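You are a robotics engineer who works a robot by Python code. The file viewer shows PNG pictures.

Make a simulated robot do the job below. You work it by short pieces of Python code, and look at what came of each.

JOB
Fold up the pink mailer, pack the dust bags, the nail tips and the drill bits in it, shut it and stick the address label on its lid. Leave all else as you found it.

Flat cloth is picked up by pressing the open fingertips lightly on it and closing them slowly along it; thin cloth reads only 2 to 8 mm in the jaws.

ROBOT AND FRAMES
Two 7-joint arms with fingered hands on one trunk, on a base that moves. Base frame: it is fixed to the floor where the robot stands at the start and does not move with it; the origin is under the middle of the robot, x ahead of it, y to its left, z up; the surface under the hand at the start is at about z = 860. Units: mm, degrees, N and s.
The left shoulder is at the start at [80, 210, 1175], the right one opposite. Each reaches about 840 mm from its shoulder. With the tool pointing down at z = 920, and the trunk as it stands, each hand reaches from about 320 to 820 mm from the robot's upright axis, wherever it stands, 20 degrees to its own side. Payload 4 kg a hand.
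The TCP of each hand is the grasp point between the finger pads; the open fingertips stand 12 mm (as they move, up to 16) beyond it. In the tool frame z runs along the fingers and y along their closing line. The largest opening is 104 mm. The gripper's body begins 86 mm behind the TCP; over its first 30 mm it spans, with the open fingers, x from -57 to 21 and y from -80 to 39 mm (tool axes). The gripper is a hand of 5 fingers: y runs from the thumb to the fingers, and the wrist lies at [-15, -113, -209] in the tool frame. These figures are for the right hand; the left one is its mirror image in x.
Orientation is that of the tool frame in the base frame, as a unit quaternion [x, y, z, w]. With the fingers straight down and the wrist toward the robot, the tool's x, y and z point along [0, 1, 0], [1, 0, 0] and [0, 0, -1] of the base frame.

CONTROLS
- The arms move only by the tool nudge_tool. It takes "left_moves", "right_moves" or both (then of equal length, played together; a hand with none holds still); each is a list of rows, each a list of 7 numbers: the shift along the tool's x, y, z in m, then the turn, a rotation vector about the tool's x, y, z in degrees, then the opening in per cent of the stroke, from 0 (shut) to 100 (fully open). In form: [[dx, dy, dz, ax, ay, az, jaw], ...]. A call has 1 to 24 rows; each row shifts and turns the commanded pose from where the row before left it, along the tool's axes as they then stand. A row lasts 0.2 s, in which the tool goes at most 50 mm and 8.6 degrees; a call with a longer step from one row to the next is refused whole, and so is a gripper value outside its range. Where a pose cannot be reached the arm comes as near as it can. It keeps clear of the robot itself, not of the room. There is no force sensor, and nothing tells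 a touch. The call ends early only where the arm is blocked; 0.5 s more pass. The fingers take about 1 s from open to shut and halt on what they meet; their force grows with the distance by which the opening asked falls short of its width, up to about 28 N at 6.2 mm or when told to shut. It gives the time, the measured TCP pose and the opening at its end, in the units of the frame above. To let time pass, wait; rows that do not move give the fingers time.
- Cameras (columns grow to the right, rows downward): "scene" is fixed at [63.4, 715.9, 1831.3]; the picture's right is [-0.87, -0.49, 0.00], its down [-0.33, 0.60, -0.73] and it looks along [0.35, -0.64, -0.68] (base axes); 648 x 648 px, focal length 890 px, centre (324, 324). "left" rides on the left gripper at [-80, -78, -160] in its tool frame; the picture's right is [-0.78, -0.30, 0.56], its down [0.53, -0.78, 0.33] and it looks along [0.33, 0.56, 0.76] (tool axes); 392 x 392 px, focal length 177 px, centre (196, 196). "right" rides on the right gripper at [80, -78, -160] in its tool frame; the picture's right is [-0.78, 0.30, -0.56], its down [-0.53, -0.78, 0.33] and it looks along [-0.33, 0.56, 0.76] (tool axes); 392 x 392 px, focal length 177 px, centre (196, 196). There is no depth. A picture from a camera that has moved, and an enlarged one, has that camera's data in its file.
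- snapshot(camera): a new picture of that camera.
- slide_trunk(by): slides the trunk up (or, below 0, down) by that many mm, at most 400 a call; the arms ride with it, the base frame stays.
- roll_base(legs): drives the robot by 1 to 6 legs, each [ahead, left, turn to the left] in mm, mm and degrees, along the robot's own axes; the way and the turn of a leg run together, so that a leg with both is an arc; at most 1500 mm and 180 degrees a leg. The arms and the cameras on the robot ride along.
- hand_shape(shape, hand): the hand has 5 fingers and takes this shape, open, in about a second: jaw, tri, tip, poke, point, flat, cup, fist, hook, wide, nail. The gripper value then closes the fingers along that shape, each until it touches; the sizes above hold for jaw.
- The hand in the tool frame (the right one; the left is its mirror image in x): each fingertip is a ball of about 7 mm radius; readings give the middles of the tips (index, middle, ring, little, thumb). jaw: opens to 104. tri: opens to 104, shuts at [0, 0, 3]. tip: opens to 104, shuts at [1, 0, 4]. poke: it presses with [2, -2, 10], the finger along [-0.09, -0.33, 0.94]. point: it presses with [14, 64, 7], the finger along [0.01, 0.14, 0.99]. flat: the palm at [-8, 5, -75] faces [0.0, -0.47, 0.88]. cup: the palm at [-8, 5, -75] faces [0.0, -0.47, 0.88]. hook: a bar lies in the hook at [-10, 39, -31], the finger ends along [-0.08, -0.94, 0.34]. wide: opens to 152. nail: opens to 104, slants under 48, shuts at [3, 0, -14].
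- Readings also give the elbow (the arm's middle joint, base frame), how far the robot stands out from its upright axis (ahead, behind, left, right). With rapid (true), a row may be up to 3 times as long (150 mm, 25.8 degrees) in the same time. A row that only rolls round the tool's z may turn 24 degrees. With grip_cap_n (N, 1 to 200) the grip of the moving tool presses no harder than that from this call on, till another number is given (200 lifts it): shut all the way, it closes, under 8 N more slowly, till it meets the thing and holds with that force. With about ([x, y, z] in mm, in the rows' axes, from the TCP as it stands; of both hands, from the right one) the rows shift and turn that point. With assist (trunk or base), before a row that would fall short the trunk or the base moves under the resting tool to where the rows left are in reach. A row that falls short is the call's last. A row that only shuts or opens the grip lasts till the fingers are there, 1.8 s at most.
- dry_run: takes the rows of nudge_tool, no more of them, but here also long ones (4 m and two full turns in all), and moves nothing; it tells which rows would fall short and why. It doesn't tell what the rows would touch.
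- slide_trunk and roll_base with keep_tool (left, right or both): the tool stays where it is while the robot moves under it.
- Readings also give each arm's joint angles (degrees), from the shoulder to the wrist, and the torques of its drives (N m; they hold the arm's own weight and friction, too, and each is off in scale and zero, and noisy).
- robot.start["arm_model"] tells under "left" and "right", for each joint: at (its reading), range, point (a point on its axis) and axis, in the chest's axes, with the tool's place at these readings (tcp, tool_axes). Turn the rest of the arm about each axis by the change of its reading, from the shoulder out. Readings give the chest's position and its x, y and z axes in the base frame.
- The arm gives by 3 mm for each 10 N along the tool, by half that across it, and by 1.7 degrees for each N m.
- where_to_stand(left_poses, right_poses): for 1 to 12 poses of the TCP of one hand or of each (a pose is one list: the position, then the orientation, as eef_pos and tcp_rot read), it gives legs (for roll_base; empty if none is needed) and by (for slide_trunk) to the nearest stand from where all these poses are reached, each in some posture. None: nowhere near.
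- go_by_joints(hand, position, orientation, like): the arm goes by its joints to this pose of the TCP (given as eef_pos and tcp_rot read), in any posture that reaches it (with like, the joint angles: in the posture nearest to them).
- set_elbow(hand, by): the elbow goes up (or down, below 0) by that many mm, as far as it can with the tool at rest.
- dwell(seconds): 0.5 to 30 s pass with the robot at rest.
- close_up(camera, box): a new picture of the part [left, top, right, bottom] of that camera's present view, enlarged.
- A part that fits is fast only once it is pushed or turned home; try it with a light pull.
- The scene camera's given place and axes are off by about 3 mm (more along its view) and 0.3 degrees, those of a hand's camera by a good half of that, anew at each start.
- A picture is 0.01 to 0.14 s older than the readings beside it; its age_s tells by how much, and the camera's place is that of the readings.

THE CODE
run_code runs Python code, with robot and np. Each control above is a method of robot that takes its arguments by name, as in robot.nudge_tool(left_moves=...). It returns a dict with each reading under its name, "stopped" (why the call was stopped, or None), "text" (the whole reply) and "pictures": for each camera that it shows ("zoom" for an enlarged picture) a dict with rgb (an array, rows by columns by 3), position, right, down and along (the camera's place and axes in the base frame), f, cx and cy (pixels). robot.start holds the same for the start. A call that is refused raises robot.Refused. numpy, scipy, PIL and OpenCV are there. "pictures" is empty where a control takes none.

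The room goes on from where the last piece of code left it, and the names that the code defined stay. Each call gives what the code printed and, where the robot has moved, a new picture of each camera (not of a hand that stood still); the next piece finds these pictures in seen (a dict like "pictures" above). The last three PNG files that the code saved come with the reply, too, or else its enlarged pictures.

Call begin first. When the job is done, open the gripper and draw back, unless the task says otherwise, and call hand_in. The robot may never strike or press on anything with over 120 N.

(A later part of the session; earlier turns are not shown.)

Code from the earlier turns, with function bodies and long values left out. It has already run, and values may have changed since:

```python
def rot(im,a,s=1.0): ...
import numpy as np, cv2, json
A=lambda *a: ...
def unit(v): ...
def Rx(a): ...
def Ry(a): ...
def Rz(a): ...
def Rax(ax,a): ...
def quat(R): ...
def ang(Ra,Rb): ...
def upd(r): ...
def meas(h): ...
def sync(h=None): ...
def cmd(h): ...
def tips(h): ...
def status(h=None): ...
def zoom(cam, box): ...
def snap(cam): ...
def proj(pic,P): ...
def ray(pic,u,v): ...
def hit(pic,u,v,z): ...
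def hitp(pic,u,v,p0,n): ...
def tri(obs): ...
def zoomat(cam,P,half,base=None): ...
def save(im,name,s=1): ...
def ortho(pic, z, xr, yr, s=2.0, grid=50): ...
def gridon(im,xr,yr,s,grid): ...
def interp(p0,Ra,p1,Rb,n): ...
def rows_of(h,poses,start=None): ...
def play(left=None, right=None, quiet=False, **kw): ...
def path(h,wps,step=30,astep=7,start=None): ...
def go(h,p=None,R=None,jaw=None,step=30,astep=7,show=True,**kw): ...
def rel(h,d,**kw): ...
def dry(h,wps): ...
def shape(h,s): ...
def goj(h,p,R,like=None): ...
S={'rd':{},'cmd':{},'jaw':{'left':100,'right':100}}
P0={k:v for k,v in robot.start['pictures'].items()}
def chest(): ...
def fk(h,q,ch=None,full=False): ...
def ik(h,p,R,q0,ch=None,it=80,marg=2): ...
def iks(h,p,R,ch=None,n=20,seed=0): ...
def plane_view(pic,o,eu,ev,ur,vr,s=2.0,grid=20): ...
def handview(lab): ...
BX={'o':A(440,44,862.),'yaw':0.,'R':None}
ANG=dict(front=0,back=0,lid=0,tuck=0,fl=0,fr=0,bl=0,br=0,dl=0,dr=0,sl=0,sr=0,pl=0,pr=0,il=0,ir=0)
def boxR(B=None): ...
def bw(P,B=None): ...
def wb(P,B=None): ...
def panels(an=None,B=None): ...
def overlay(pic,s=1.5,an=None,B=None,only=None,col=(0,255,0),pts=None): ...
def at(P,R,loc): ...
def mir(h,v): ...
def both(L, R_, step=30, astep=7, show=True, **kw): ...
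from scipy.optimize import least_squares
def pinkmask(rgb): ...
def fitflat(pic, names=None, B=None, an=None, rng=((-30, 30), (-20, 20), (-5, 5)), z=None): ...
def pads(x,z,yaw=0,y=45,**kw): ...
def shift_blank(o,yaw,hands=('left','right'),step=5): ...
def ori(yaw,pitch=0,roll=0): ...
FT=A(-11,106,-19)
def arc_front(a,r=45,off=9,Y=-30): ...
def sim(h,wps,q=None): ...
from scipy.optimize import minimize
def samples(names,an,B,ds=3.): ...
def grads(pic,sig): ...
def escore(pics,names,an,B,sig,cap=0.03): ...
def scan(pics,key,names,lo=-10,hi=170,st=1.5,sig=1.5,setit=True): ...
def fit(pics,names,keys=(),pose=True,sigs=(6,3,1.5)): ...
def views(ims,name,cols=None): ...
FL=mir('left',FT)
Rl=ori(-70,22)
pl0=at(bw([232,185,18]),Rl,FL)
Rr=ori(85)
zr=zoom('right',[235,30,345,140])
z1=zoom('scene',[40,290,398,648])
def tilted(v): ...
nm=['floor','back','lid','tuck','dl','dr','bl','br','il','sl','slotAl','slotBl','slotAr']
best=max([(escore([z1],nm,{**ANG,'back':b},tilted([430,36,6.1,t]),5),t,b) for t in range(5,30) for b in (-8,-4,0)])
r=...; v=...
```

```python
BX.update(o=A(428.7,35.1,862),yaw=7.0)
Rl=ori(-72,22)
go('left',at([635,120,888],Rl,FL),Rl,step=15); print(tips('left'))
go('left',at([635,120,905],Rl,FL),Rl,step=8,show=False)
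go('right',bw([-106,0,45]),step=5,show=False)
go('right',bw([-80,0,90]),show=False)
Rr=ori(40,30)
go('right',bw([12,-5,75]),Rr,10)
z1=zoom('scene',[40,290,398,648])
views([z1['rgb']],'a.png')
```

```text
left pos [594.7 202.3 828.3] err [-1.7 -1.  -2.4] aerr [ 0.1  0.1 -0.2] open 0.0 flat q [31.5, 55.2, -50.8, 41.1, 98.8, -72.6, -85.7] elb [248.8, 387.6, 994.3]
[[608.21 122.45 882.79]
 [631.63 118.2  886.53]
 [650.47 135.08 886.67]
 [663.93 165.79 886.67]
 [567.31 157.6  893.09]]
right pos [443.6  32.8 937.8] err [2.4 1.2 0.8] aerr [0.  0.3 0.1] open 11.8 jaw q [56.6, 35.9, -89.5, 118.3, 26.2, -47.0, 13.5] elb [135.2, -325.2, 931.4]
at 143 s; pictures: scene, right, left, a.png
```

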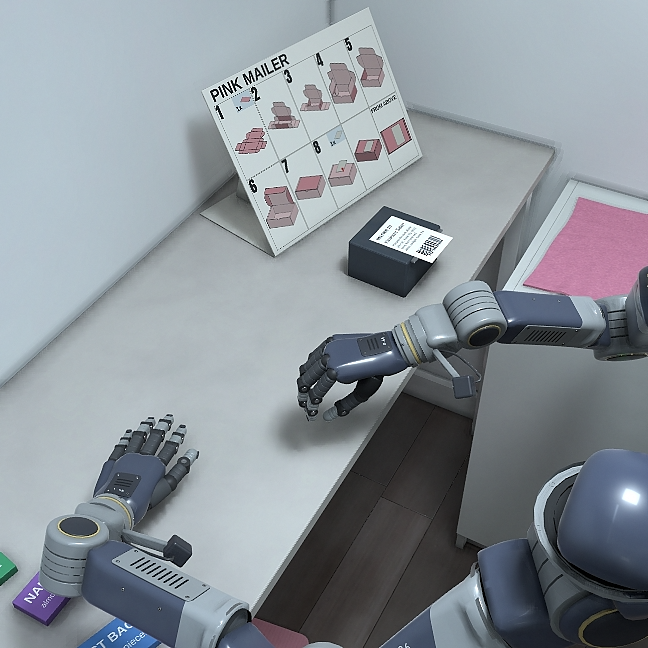

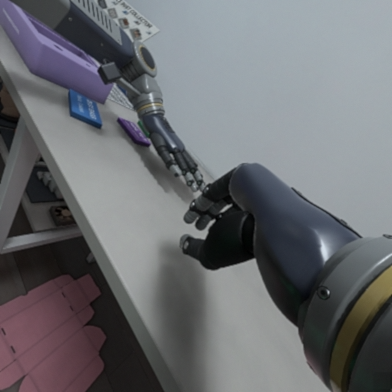

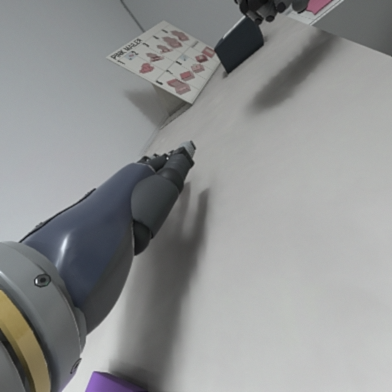

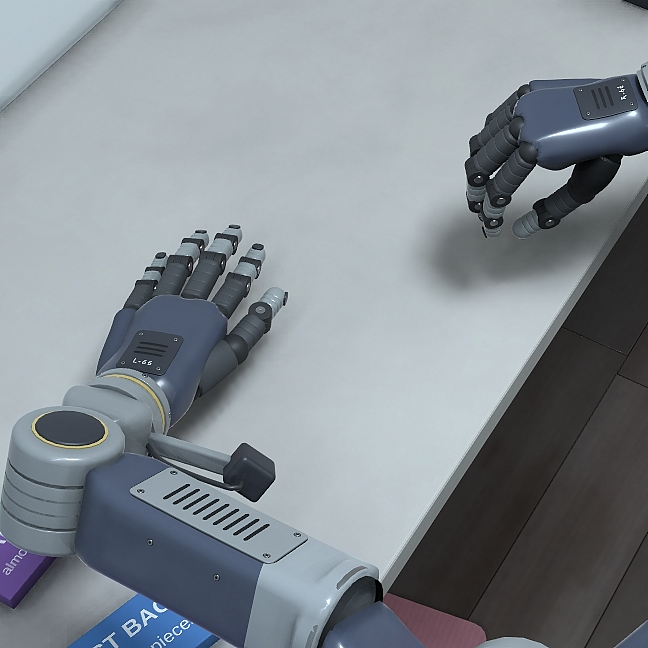

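```python
both([(cmd('left')[0]+A(-20,0,130),)],[(cmd('right')[0]+A(0,0,80),)],show=False)
both([([400,420,1060],ori(-70,0))],[([330,-120,1030],ori(85,-5))])
pr=snap('right'); pl=snap('left')
views([cv2.resize(pl['rgb'],None,fx=1.8,fy=1.8,interpolation=cv2.INTER_CUBIC),cv2.resize(pr['rgb'],None,fx=1.8,fy=1.8,interpolation=cv2.INTER_CUBIC)],'a.png')
```

```text
left pos [ 397.7  419.5 1060.4] err [-2.3 -0.5  0.4] aerr [-0.1  0.1 -0.3] open 0.0 flat q [75.4, 80.9, -57.9, 80.4, 109.8, -103.4, -58.5] elb [113.3, 538.7, 1118.1]
right pos [ 329.2 -119.1 1030. ] err [-0.8  0.9  0. ] aerr [-0.2  0.  -0.2] open 11.8 jaw q [59.4, 75.7, -61.9, 114.2, 104.7, -93.7, -28.9] elb [183.4, -425.5, 1093.0]
at 148 s; pictures: scene, right, left, a.png
```

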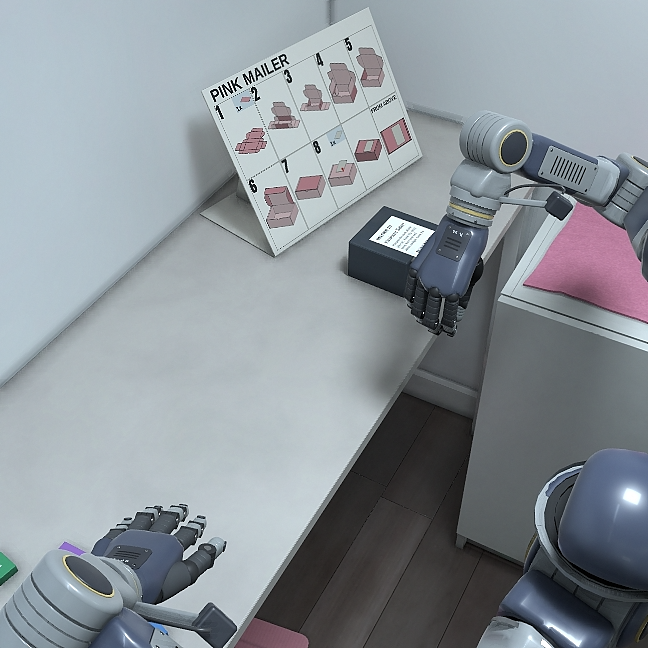

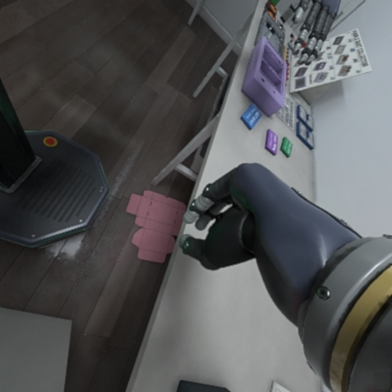

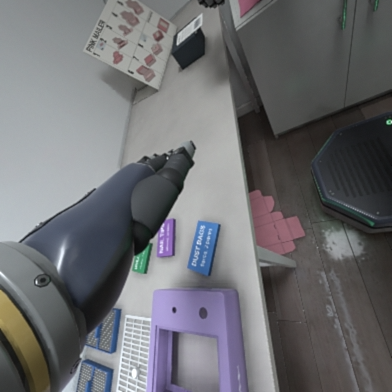

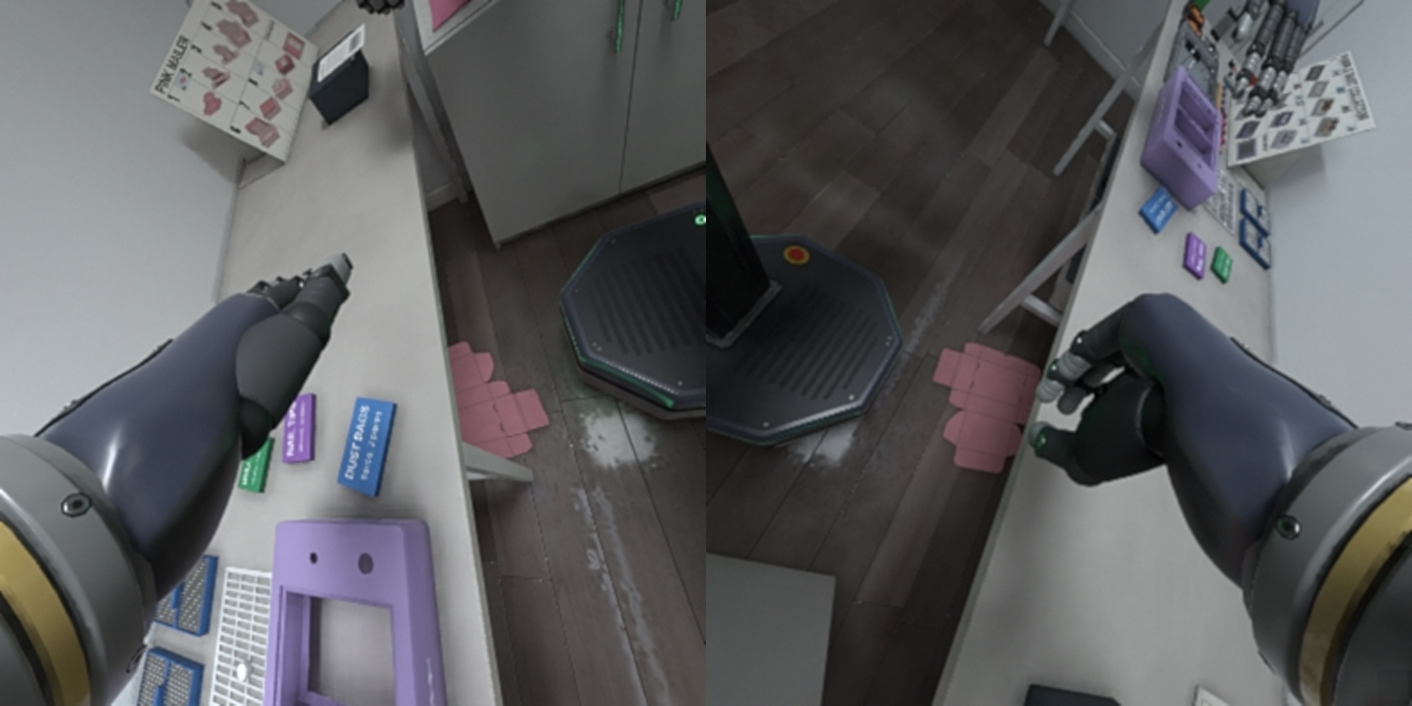

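```python
zr=zoom('right',[110,150,210,270])
r=upd(robot.roll_base(legs=[[-350,100,0]])); sync(); print(r['stopped'],S['rd']['robot x, y, heading'])
shape('left','jaw')
both([([80,480,1000],ori(-45,15))],[([80,-50,1000],ori(35,15))])
pr=snap('right'); pl=snap('left')
zr=zoomat('right',[480,250,0],70,pr); zl=zoomat('left',[480,250,0],70,pl)
views([ortho(zl,2,(100,900),(-200,700),.8,100),ortho(zr,2,(100,900),(-200,700),.8,100)],'a.png')
```

```text
None [-376.8, 141.0, 0.3]
left pos [  77.9  479.7 1000.3] err [-2.1 -0.3  0.3] aerr [-0.  -0.3 -0.3] open 103.8 jaw q [84.0, 61.3, -61.8, 96.4, 97.5, -79.4, -42.2] elb [-292.4, 610.2, 1023.3]
right pos [ 80.6 -50.  999.5] err [ 0.6  0.  -0.5] aerr [-0.  -0.1  0.2] open 11.8 jaw q [74.7, 56.2, -69.0, 120.5, 68.7, -70.5, -1.9] elb [-243.4, -310.1, 1001.0]
at 154 s; pictures: scene, right, left, a.png
```

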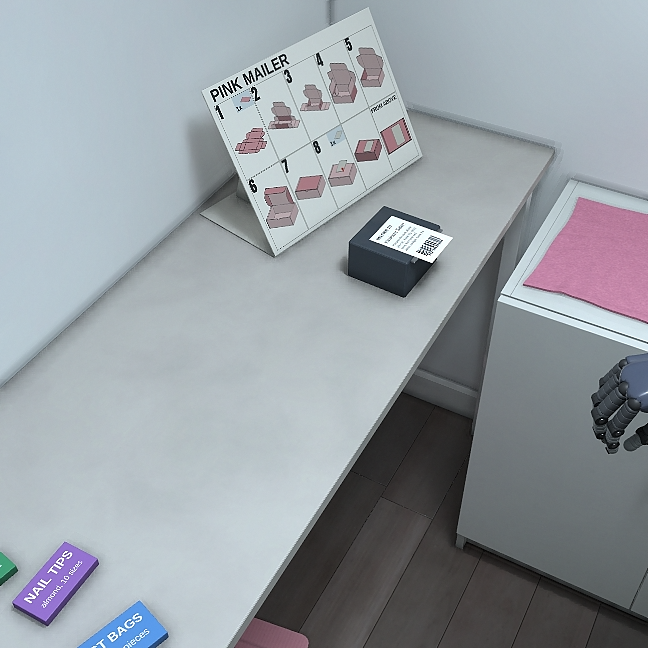

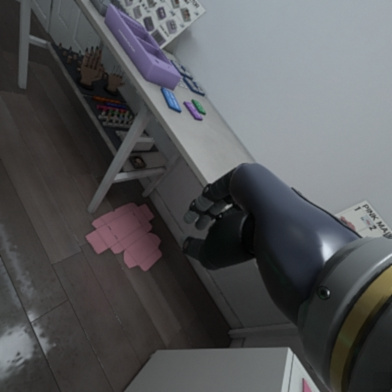

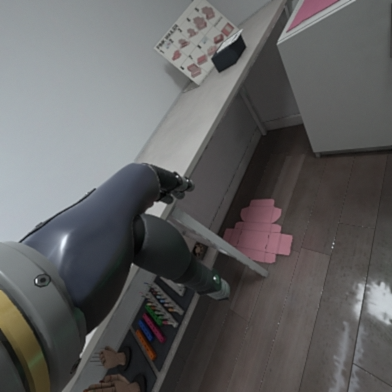

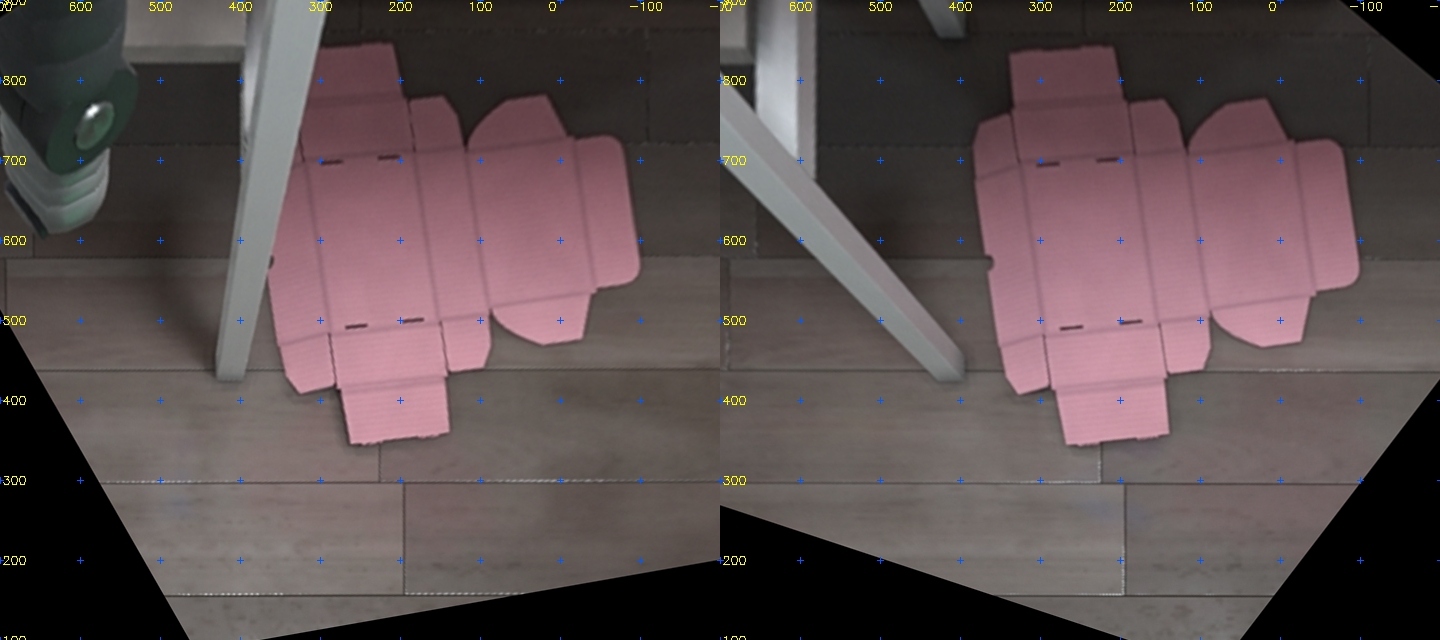

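```python
upd(robot.slide_trunk(by=-400)); r=upd(robot.slide_trunk(by=-140)); sync(); print(r['stopped'],S['rd']['trunk travel left (down, up)'],S['rd']['chest position'])
both([([200,330,400],ori(-50,15))],[([220,0,380],ori(20,15))])
pr=snap('right'); pl=snap('left')
zr=zoomat('right',[560,200,0],95,pr); zl=zoomat('left',[560,200,0],95,pl)
BT=dict(BX)
BX.update(o=A(597,232,2),yaw=-82)
for k in ANG: ANG[k]=0
fit([zr,zl],['back','lid','tuck','dl','dr','bl','br'],sigs=(10,5,2.5,1.5))
ANG['front']=24
views([overlay(zl,1.8),overlay(zr,1.8)],'a.png')
```

```text
None [-11.0, 829.0] [-374.8, 141.4, 636.8]
left pos [204.1 329.9 398.8] err [ 4.1 -0.1 -1.2] aerr [-0.2  0.3  0.2] open 103.7 jaw q [52.9, 61.8, -68.2, 81.8, 85.9, -60.4, -35.1] elb [-158.4, 571.1, 487.7]
right pos [220.1   1.1 380.9] err [0.1 1.1 0.9] aerr [ 0.3 -0.1  0.1] open 11.8 jaw q [46.9, 53.0, -71.6, 95.7, 37.4, -57.9, 19.0] elb [-145.3, -253.2, 451.4]
fit [634.6 239.8   2. ] -51.6 {} 0.2
at 164 s; pictures: scene, right, left, a.png
```

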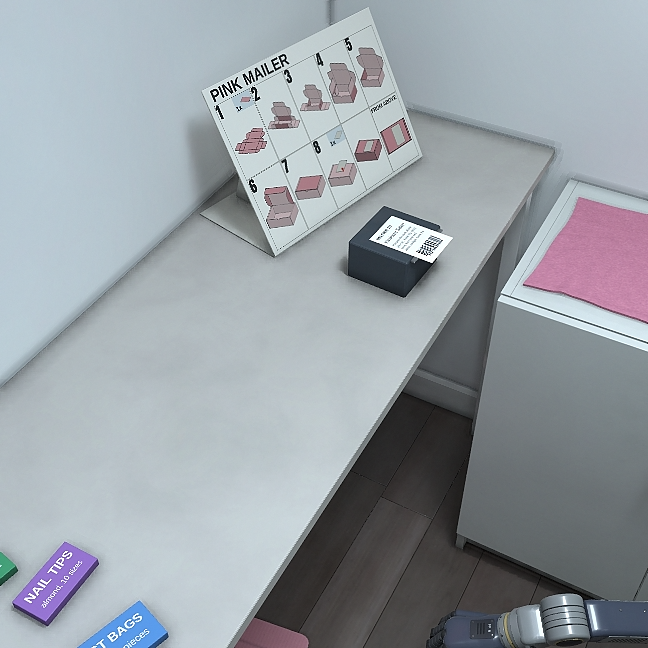

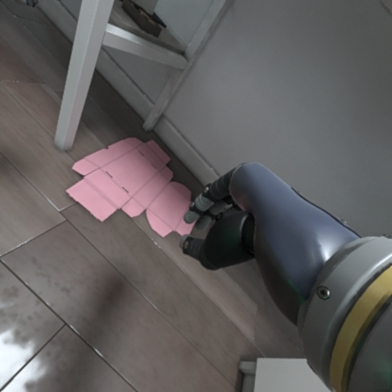

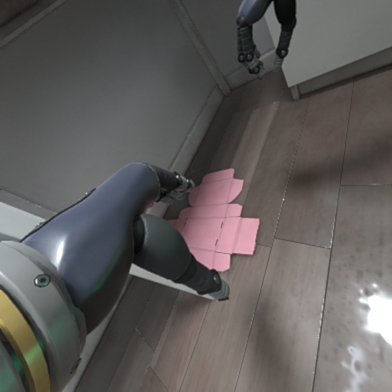

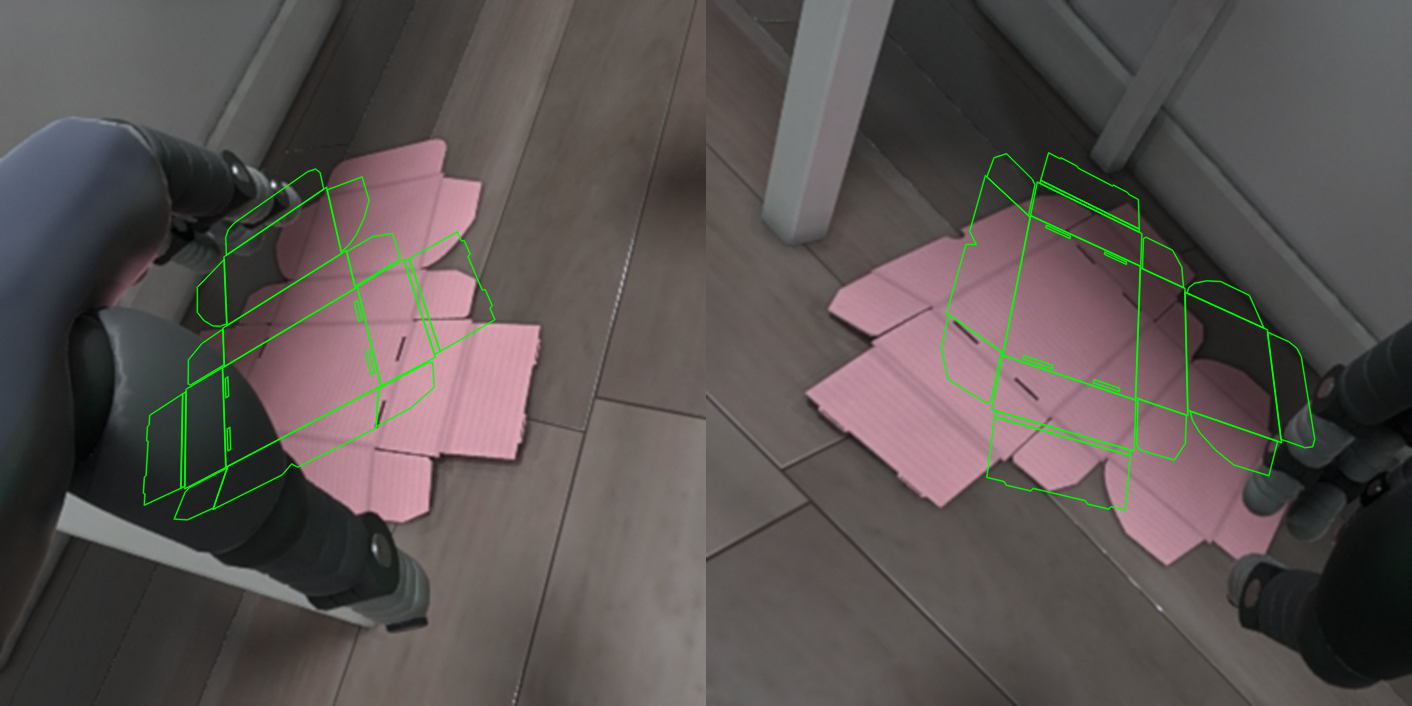

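```python
for n,a,b in [('inF',(515,459),(101,394)),('inB',(540,326),(234,506)),('earLow',(433,460),(162,335)),('earTop',(429,509),(123,309)),('dust',(481,183),(460,564)),('flF',(375,449),(226,309))]:
    X,e=tri([(zl,a[0]/1.8,a[1]/1.8),(zr,b[0]/1.8,b[1]/1.8)]); print(n,X.round(1),np.round(e,1))
print(hit(zr,88/1.8,245/1.8,0),hit(zr,118/1.8,235/1.8,0),hit(zr,57/1.8,216/1.8,0))
```

```text
inF [340.4 263.5  11.2] [0.6 0.6]
inB [356.6 139.5   4. ] [0.2 0.2]
earLow [406.6 285.9  20.3] [0.5 0.5]
earTop [403.8 324.7   8.8] [0.7 0.7]
dust [471.9 -24.5   5.5] [1. 1.]
flF [476.3 291.4  12.8] [0.3 0.3]
[428.98 396.2    0.  ] [457.61 399.12   0.  ] [427.18 429.95   0.  ]
at 164 s; pictures: none, as the robot has not moved
```

```python
r=upd(robot.roll_base(legs=[[190,0,0]],keep_tool='both')); print(r['stopped'],S['rd']['robot x, y, heading']); status()
both([([290,330,170],ori(-50,10))],[([310,30,150],ori(30,10))])
pr=snap('right'); pl=snap('left')
zr=zoomat('right',[470,230,0],110,pr); zl=zoomat('left',[470,230,0],110,pl)
def flipB(v): return dict(o=A(v[0],v[1],v[2]),yaw=v[3],R=Rz(v[3])@Ry(v[4])@Rx(180+v[5]))
v=A(592,232,9,-82,4,0,22,-2,-1)
nm=['floor','back','lid','tuck','dl','bl','br','il','sl','fl','front','slotAl','slotBl','slotAr','slotBr']
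def anv(v): return {**ANG,'front':v[6],'back':v[7],'lid':v[8]}
for sg in (4,2.5,1.5,1.2):
    r=minimize(lambda v:-escore([zl,zr],nm,anv(v),flipB(v),sg),v,method='Powell',options=dict(direc=np.diag([1,1,1,.3,.4,.4,2,1,1]),xtol=.05,ftol=1e-3)); v=r.x; print(v,r.fun)
views([overlay(zl,1.8,anv(v),flipB(v)),overlay(zr,1.8,anv(v),flipB(v))],'a.png')
Pn=panels(anv(v),flipB(v)); print(Pn['il'].round(0),Pn['fl'].round(0),Pn['sl'].round(0))
```

```text
None [-185.7, 142.8, 0.6]
left pos [205.1 330.8 399.4] err [ 5.1  0.8 -0.6] aerr [-0.2  0.3  0.3] open 103.7 jaw q [90.9, 48.3, -83.9, 122.8, 79.3, -68.9, -27.6] elb [-132.9, 576.7, 436.7]
right pos [221.1   2.6 381.5] err [1.1 2.6 1.5] aerr [ 0.3 -0.1  0.2] open 11.8 jaw q [86.7, 37.5, -102.3, 134.8, 23.9, -68.7, 21.0] elb [-106.4, -251.1, 401.6]
left pos [293.4 331.5 169.5] err [ 3.4  1.5 -0.5] aerr [-0.1  0.2  0.4] open 103.7 jaw q [74.7, 34.1, -91.9, 80.4, 72.7, -48.0, -56.3] elb [-81.8, 521.8, 387.5]
right pos [313.5  31.7 152.5] err [3.5 1.7 2.5] aerr [ 0.3 -0.   0.5] open 11.8 jaw q [65.8, 34.1, -104.3, 84.1, 29.9, -29.9, 5.7] elb [-47.7, -229.5, 389.3]
[587.6  229.89   5.86 -82.4    6.82  -0.29  20.75  -3.52  -1.84] -0.46350604529959816
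[591.33 232.24   5.56 -82.29   7.31  -0.38  21.55  -5.46  -2.25] -0.49654827665122425
[594.12 233.8    6.55 -82.18   7.01  -0.56  17.64  -5.55  -2.22] -0.512469789608968
[594.11 233.8    6.72 -82.21   6.92  -0.51  17.76  -5.53  -2.22] -0.5037977337069539
[[406. 274.  16.]
 [344. 263.  17.]
 [346. 249.  15.]
 [343. 246.  15.]
 [346. 226.  12.]
 [349. 224.  12.]
 [356. 177.   6.]
 [353. 174.   6.]
 [356. 154.   3.]
 [359. 152.   3.]
 [361. 138.   1.]
 [424. 144.   0.]] [[480. 291.  16.]
 [420. 282.  16.]
 [414. 286.  15.]
 [409. 325.   8.]
 [433. 341.   5.]
 [472. 349.   4.]] [[477. 288.  16.]
 [412. 279.  17.]
 [431. 141.  -0.]
 [496. 150.  -1.]]
at 171 s; pictures: scene, right, left, a.png
```

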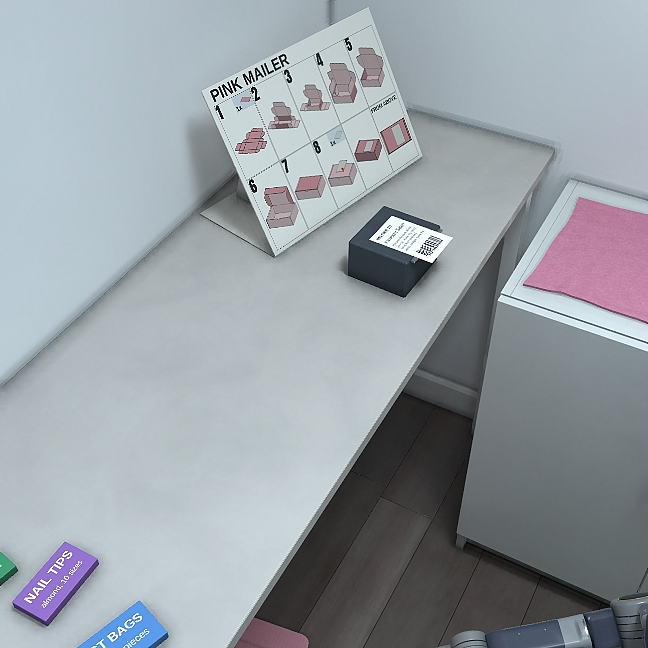

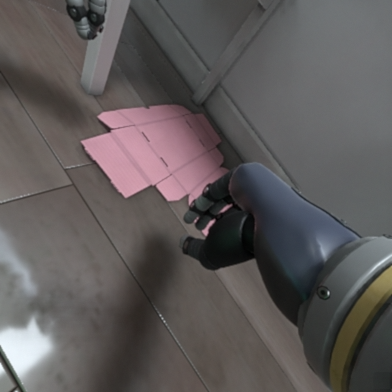

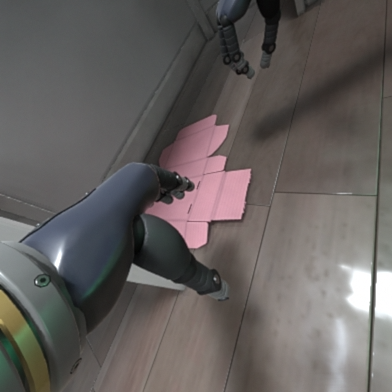

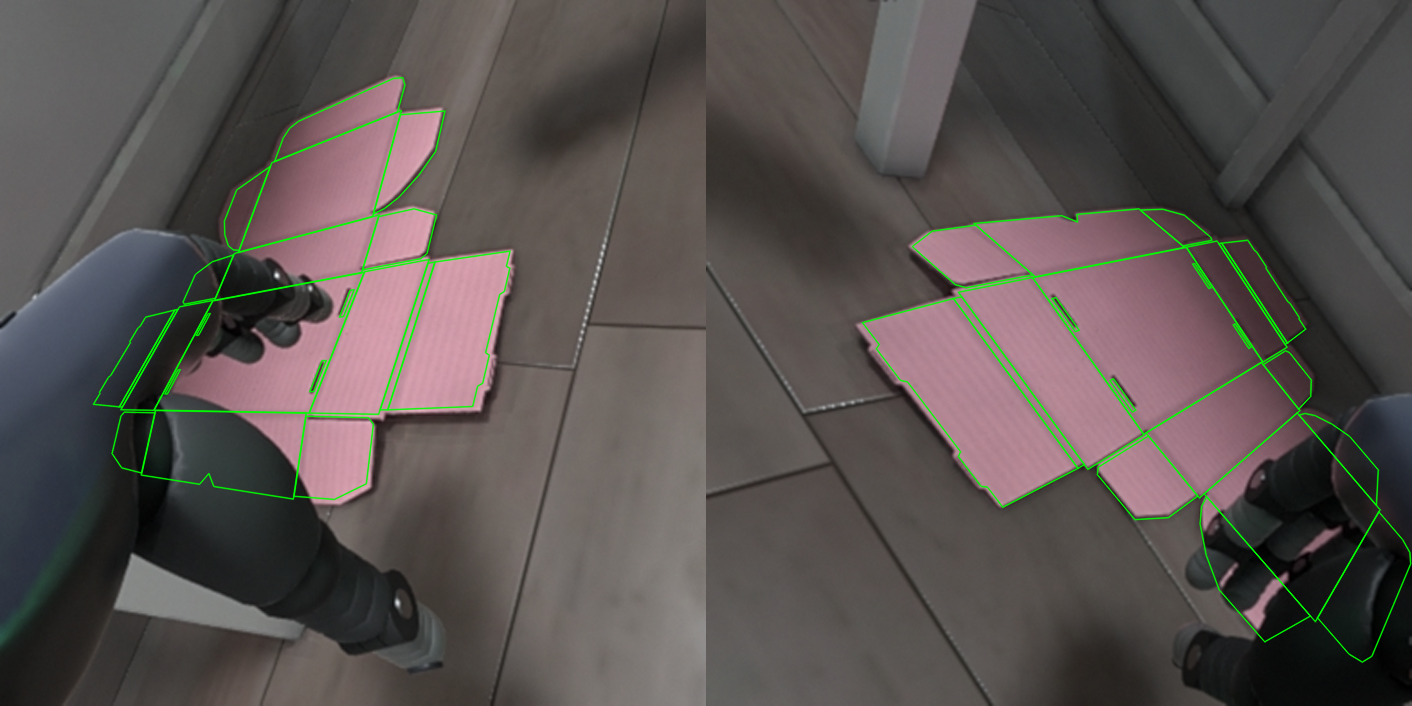

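```python
Rs=ori(143,-58); d=A(0.8,-0.6,0); C=A(342,265,0); MT=A(10.9,59.1,3.5)
p_s=at(C-18*d+A(0,0,60),Rs,MT); print(p_s)
for m,q,e in iks('left',p_s,Rs,n=25)[:8]: print(round(m),q.round(0),e.round(0))
w=[([250,330,190],ori(30,-20)),([270,310,170],ori(100,-40)),(p_s,Rs)]
sim('left',w); print(dry('left',w))
```

```text
[356.8  267.44 111.97]
48 [-51.  44.  99.  66. -27. -60. 105.] [ 12. 180. 422.]
33 [  36.   55. -114.   66. -122.   37.   11.] [ 82. 521. 471.]
28 [-44.  59. 119.  66. -42. -51.  89.] [ 70. 161. 490.]
22 [ 15.  17. -29.  66.  19. -63. 150.] [-40. 384. 343.]
21 [-41.  64. 126.  66. -47. -47.  84.] [ 91. 165. 514.]
20 [  40.   31.  -78.   66. -144.   55.  -12.] [ -4. 469. 376.]
18 [  39.   29.  -74.   66. -146.   56.  -14.] [-10. 460. 370.]
12 [ 33.  24. -59.  66.  28. -60. 160.] [-26. 431. 355.]
sim left [ 23.  19. -41.  66.  22. -62. 154.] worst 0.5 elbow [-36. 401. 346.] wrist [254. 326. 319.]
every row is in reach
left fingertips at the last pose, as now bent (base frame): [[342.0, 290.0, 60.0], [332.0, 276.0, 60.0], [320.0, 266.0, 61.0], [299.0, 261.0, 74.0], [388.0, 249.0, 161.0]]
at 171 s; pictures: scene
```

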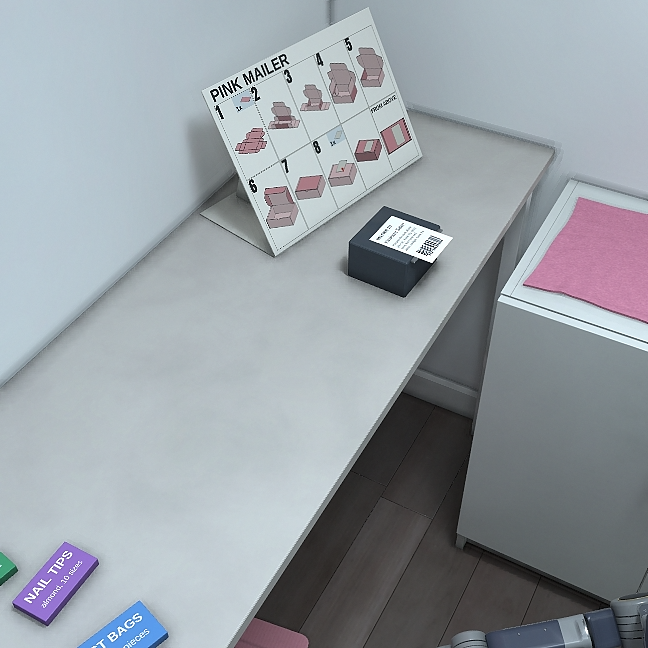

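```python
play(left=path('left',w,astep=7)); status('left')
go('left',at(C-20*d+A(0,0,20),Rs,MT),step=10); print(tips('left').round(1))
for z in (14,11,8,6):
    go('left',at(C-20*d+A(0,0,z),Rs,MT),show=False); print(z,tips('left')[:3,2].round(1),S['rd']['left_fingertips'][1],S['rd']['left_joint torques'])
go('right',[330,90,90],ori(50,10))
pr=snap('right'); pl=snap('left')
zr=zoomat('right',[345,260,10],40,pr); zl=zoomat('left',[345,260,10],45,pl)
views([overlay(zl,1.6,anv(v),flipB(v),pts=tips('left')),overlay(zr,1.6,anv(v),flipB(v),pts=tips('left'))],'a.png')
```

```text
left pos [360.6 267.9 112.3] err [3.8 0.5 0.3] aerr [0.  0.3 0.4] open 103.7 jaw q [22.0, 19.5, -39.3, 65.4, 21.8, -62.0, 153.3] elb [-35.8, 399.6, 351.5]
left pos [359.7 268.1  71.8] err [ 4.5 -0.5 -0.2] aerr [0.1 0.3 0.2] open 103.7 jaw q [19.4, 20.3, -38.7, 56.2, 23.5, -54.0, 151.5] elb [-27.6, 395.2, 348.6]
[[340.1 290.2  20.8]
 [330.3 276.3  19.6]
 [317.8 265.6  21.5]
 [297.4 261.1  33.7]
 [386.6 248.3 121.2]]
14 [13.7 12.6 14.5] [10.9, 59.3, 3.9] [0.12, 7.87, 1.49, 6.0, 0.01, 0.4, 0.09]
11 [11.   9.9 11.8] [10.9, 59.3, 3.9] [0.18, 8.32, 1.57, 5.75, 0.14, 0.37, 0.07]
8 [8.6 7.5 9.4] [10.9, 59.3, 3.9] [0.29, 7.45, 1.19, 5.92, 0.0, 0.29, 0.14]
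6 [7.7 7.5 7.9] [10.7, 57.7, 3.7] [-0.29, 7.43, 1.4, 4.48, -0.12, 0.23, 0.18]
right pos [332.   92.8  93.2] err [2.  2.8 3.2] aerr [ 0.3 -0.2  0.2] open 11.8 jaw q [26.0, 61.7, -133.3, 59.6, 79.7, 7.0, 0.8] elb [138.6, -195.5, 507.0]
at 183 s; pictures: scene, right, left, a.png
```

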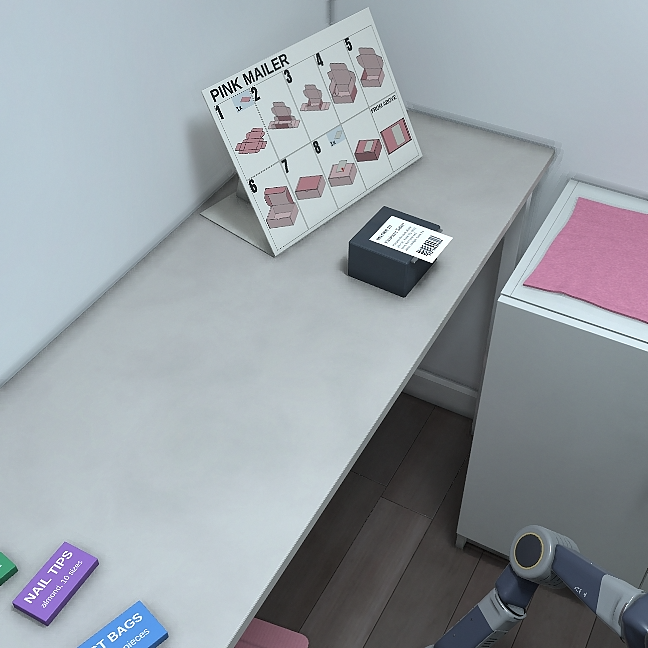

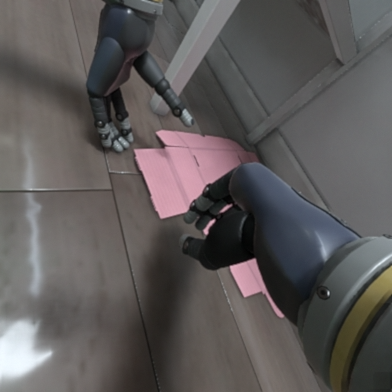

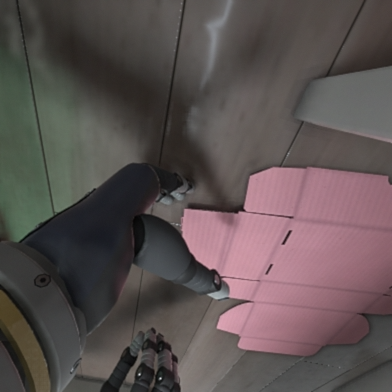

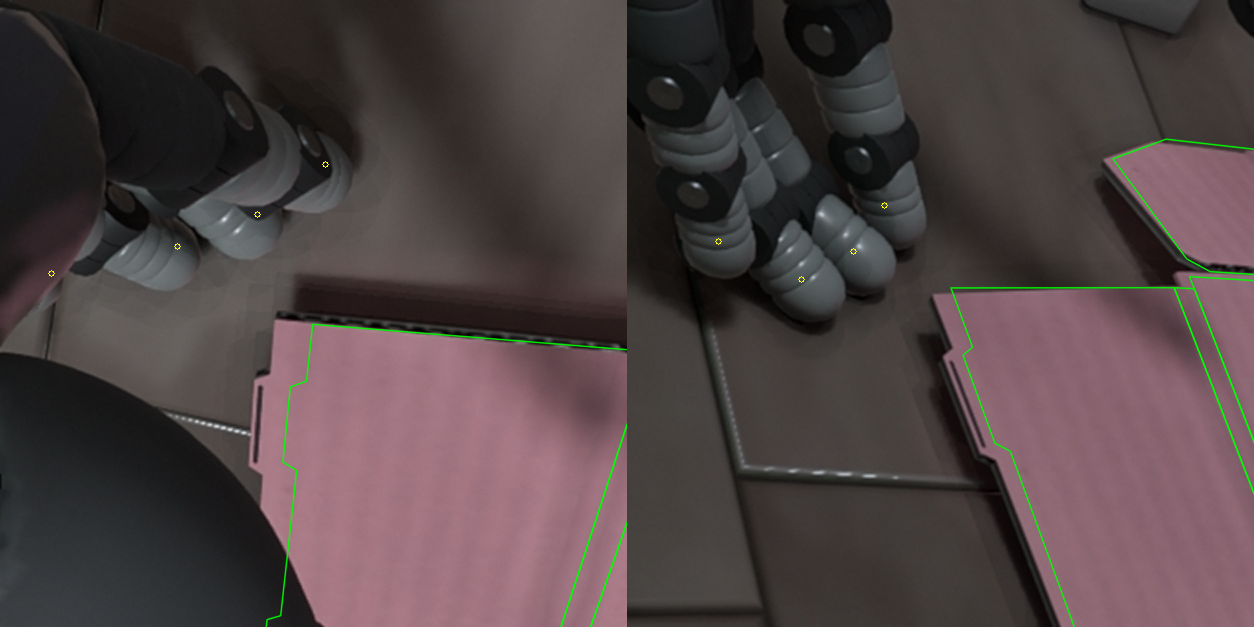

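```python
print(tri([(zl,277/1.6,315/1.6),(zr,305/1.6,296/1.6)]))
p0=cmd('left')[0]+A(0,0,1)
go('left',p0+42*d+A(0,1,0),step=4); print(tips('left').round(1))
pr=snap('right'); pl=snap('left')
zr=zoomat('right',[355,255,10],55,pr); zl=zoomat('left',[355,255,10],55,pl)
views([overlay(zl,1.4,anv(v),flipB(v),pts=tips('left')),overlay(zr,1.4,anv(v),flipB(v),pts=tips('left'))],'a.png')
```

```text
(array([338.28, 261.38,  14.98]), [1.397996175588259, 1.3979961755881734])
left pos [392.7 247.3  59.7] err [3.9 2.9 0.7] aerr [-0.   0.4  0.3] open 102.0 jaw q [11.2, 29.0, -40.3, 43.2, 29.4, -48.1, 155.0] elb [20.4, 396.1, 366.9]
[[373.3 269.1   8.5]
 [363.1 255.4   8.1]
 [350.7 244.6   9.4]
 [330.4 240.1  21.7]
 [419.7 227.6 109.1]]
at 185 s; pictures: scene, left, a.png
```

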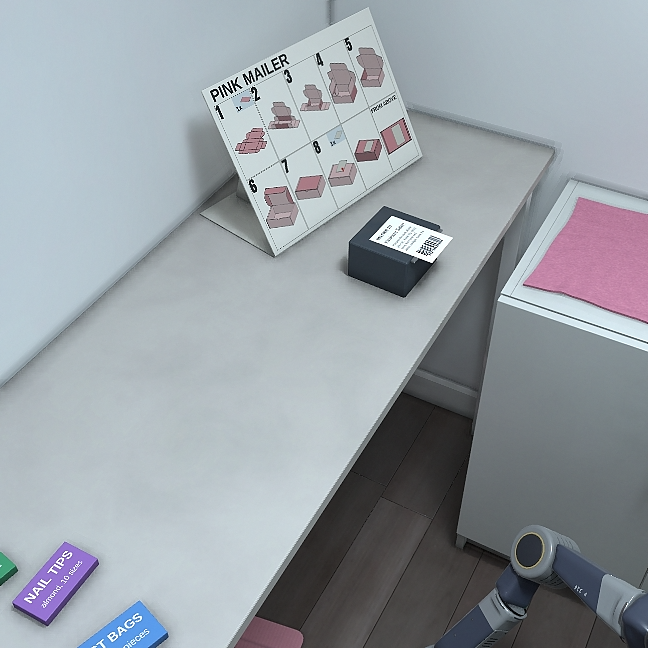

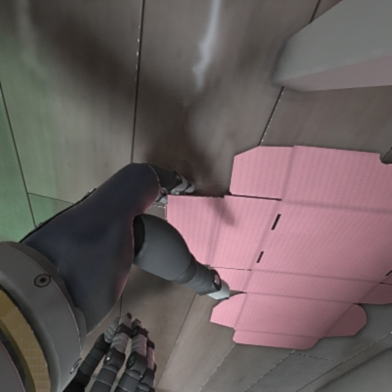

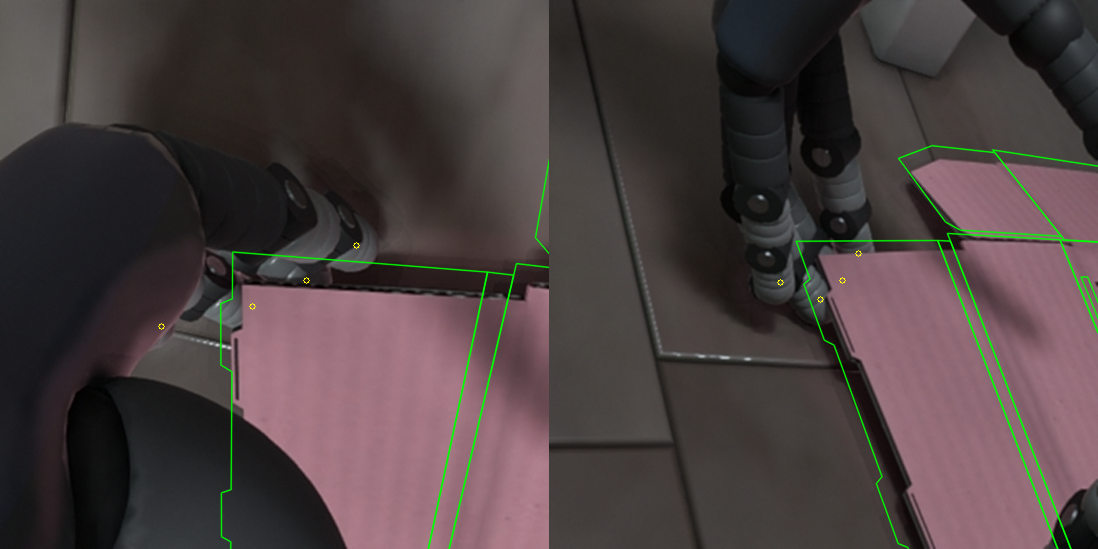

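```python
go('left',cmd('left')[0]+A(0,-20,0),step=3); print(tips('left').round(1))
pr=snap('right'); pl=snap('left')
zr=zoomat('right',[365,235,10],55,pr); zl=zoomat('left',[365,235,10],55,pl)
views([overlay(zl,1.4,anv(v),flipB(v),pts=tips('left')),overlay(zr,1.4,anv(v),flipB(v),pts=tips('left'))],'a.png')
```

```text
left pos [393.7 226.4  59.5] err [4.9 2.  0.5] aerr [-0.   0.5  0.3] open 102.0 jaw q [7.4, 30.0, -40.0, 41.6, 28.9, -47.2, 158.4] elb [25.7, 384.7, 368.0]
[[374.2 248.2   8.4]
 [364.  234.5   8. ]
 [351.6 223.8   9.3]
 [331.3 219.3  21.6]
 [420.8 206.6 108.8]]
at 188 s; pictures: scene, left, a.png
```

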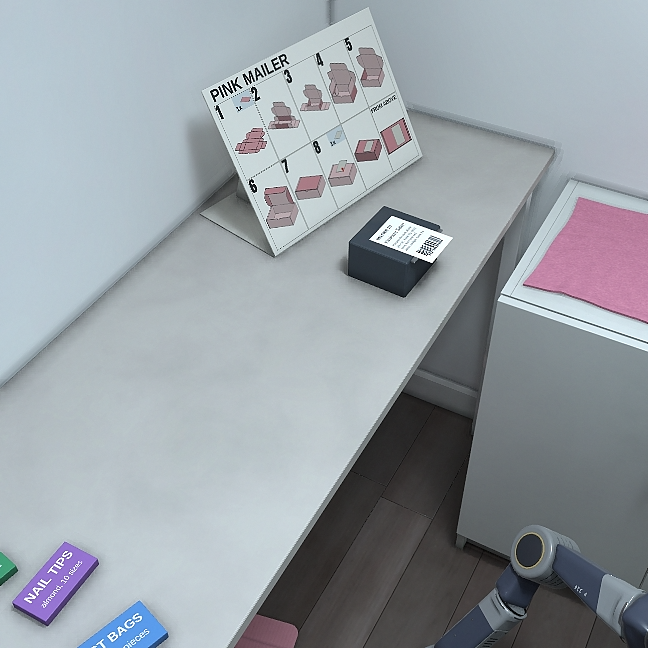

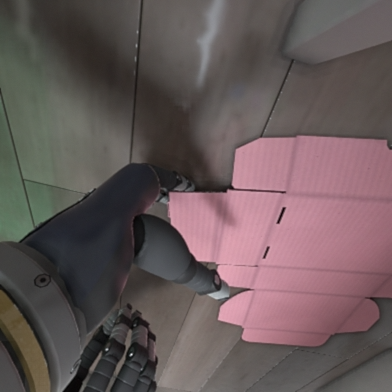

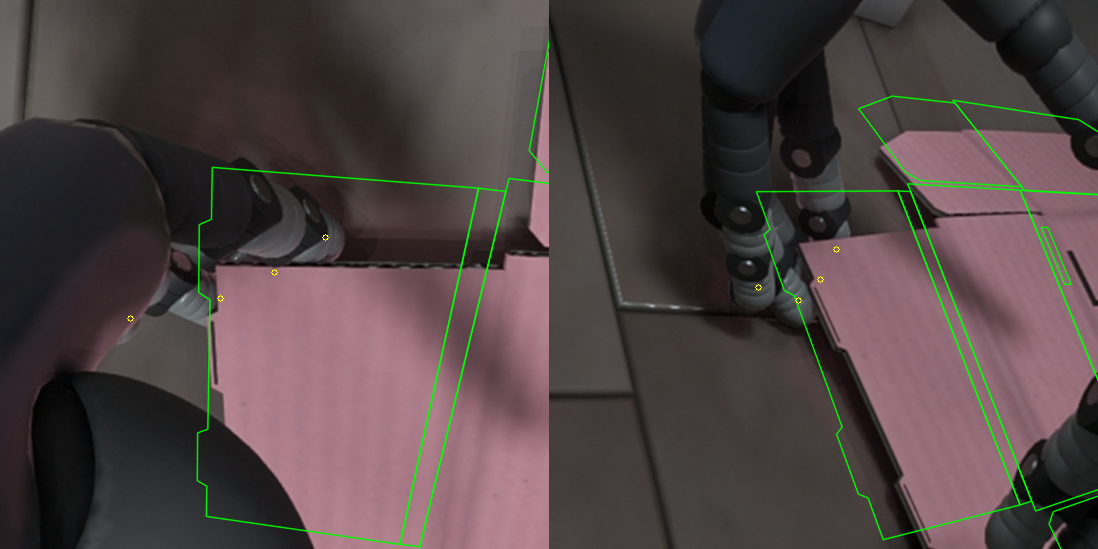

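```python
p0=cmd('left')[0]; p1=p0-8*d+A(0,0,-12)
play(left=[(p0+(p1-p0)*t,Rs,100*(1-t)) for t in np.linspace(0,1,15)[1:]]+[(p1,Rs,0)]*3); status('left'); print(S['rd']['left_fingertips'])
pr=snap('right'); pl=snap('left')
zr=zoomat('right',[385,235,40],55,pr); zl=zoomat('left',[385,235,40],55,pl)
views([overlay(zl,1.4,only=[],pts=tips('left')),overlay(zr,1.4,only=[],pts=tips('left'))],'a.png')
```

```text
left pos [387.5 229.4  48.5] err [5.1 0.2 1.5] aerr [0.  0.2 0.3] open 6.2 jaw q [7.7, 29.2, -39.8, 40.4, 29.0, -45.4, 157.1] elb [24.2, 389.1, 369.0]
[[-9.5, 5.2, 1.5], [10.7, 13.0, 3.3], [27.4, 11.1, -1.2], [42.2, 9.4, -12.2], [-1.2, 5.0, -3.2]]
at 195 s; pictures: scene, left, a.png
```

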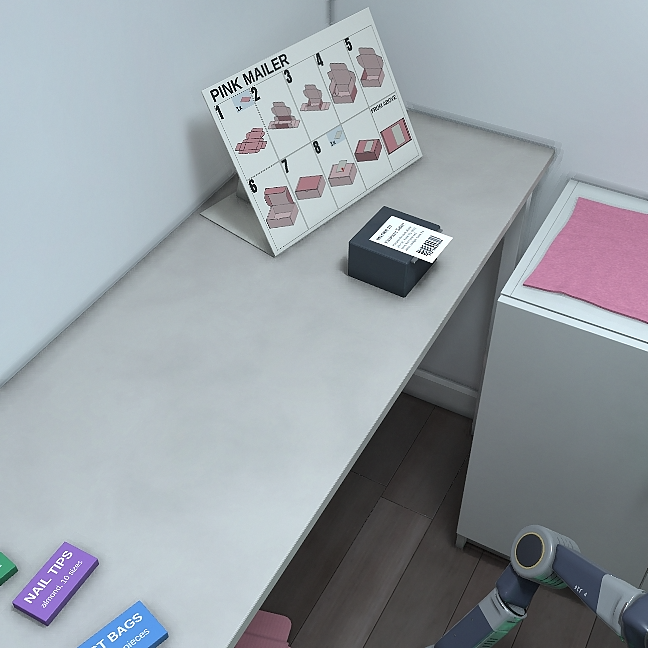

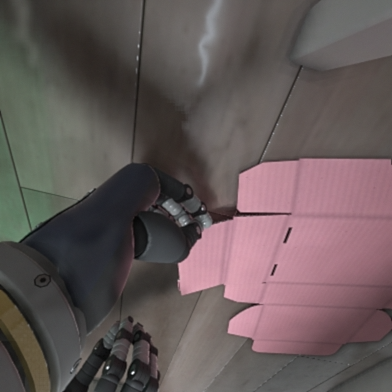

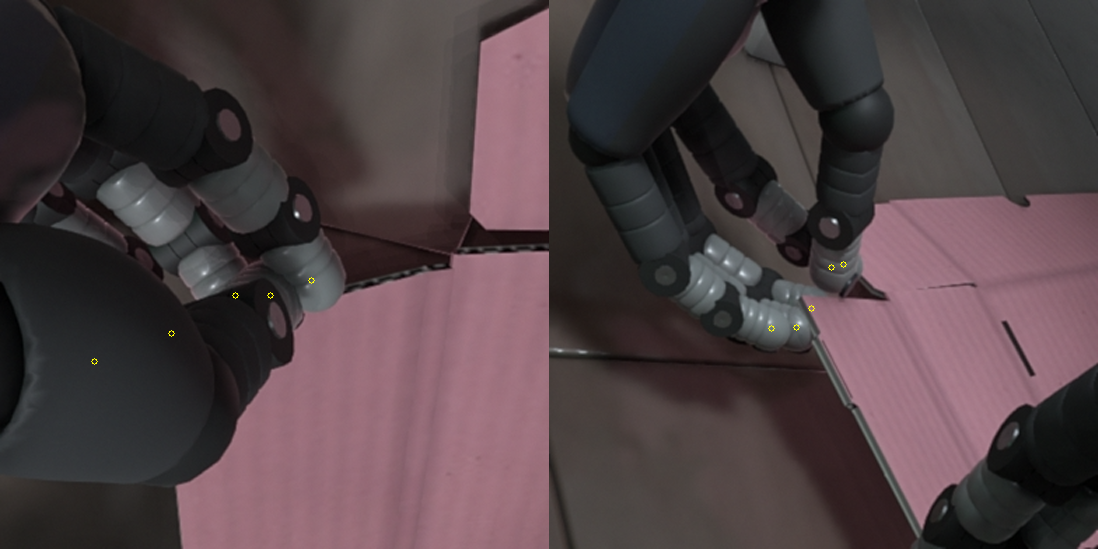

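```python
zr=zoomat('right',[450,170,20],100,pr); zl=zoomat('left',[480,170,20],110,pl)
def powell(f,v,sc,sigs=(4,2.5,1.5)):
    for sg in sigs:
        r=minimize(lambda v:-f(v,sg),v,method='Powell',options=dict(direc=np.diag(sc),xtol=.05,ftol=1e-3)); v=r.x
    return v,-r.fun
def anv(v): return {**ANG,'front':v[6],'back':v[7],'lid':v[8],'sl':v[9],'pl':v[10]/2,'il':v[10]/2}
# start values from picked points
obs=[(pl,238,213,'sl',1),(pl,179,294,'il',10),(pl,238,176,'fl',3),(pl,300,158,'fl',5),(pl,226,297,'sl',2),(pl,252,350,'dl',5),(pl,228,322,'bl',2)]
def res(v):
    P=panels(anv(v),flipB(v)); out=[proj(pc,P[n][i])-A(u,w_) for pc,u,w_,n,i in obs[:5]]
    return np.r_[np.concatenate(out),(v[2:]-v0[2:])*A(.3,0,.5,.3,.3,.3,.3,.1,.1),P['il'][1][2]-40]
v0=A(610,240,10,-72,6,-3,20,-5,-2,-4,-2); v=least_squares(res,v0).x; print(v)
v,s_=powell(lambda v,sg:escore([zl,zr],nm,anv(v),flipB(v),sg),v,[1,1,1,.3,.4,.4,2,1,1,1,1]); print(v,s_)
views([overlay(zl,1.7,anv(v),flipB(v)),overlay(zr,1.7,anv(v),flipB(v))],'a.png')
Pn=panels(anv(v),flipB(v)); print(Pn['il'][[0,1,10,11]].round(0),Pn['bl'].round(0))
```

```text
[608.82 225.39  14.06 -75.46  -1.52  -9.44  19.93  -5.    -2.     5.03   0.3 ]
[610.78 222.58   1.91 -75.52   3.56  -7.8   19.39   0.79   5.07   0.36  -9.09] 0.25543700550005227
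[[421. 241.  31.]
 [364. 221.  48.]
 [395.  99.  40.]
 [454. 112.  22.]] [[528. 125.  12.]
 [470. 110.  20.]
 [466. 104.  20.]
 [476.  66.  17.]
 [505.  59.  13.]
 [543.  67.   7.]]
at 195 s; pictures: a.png
```

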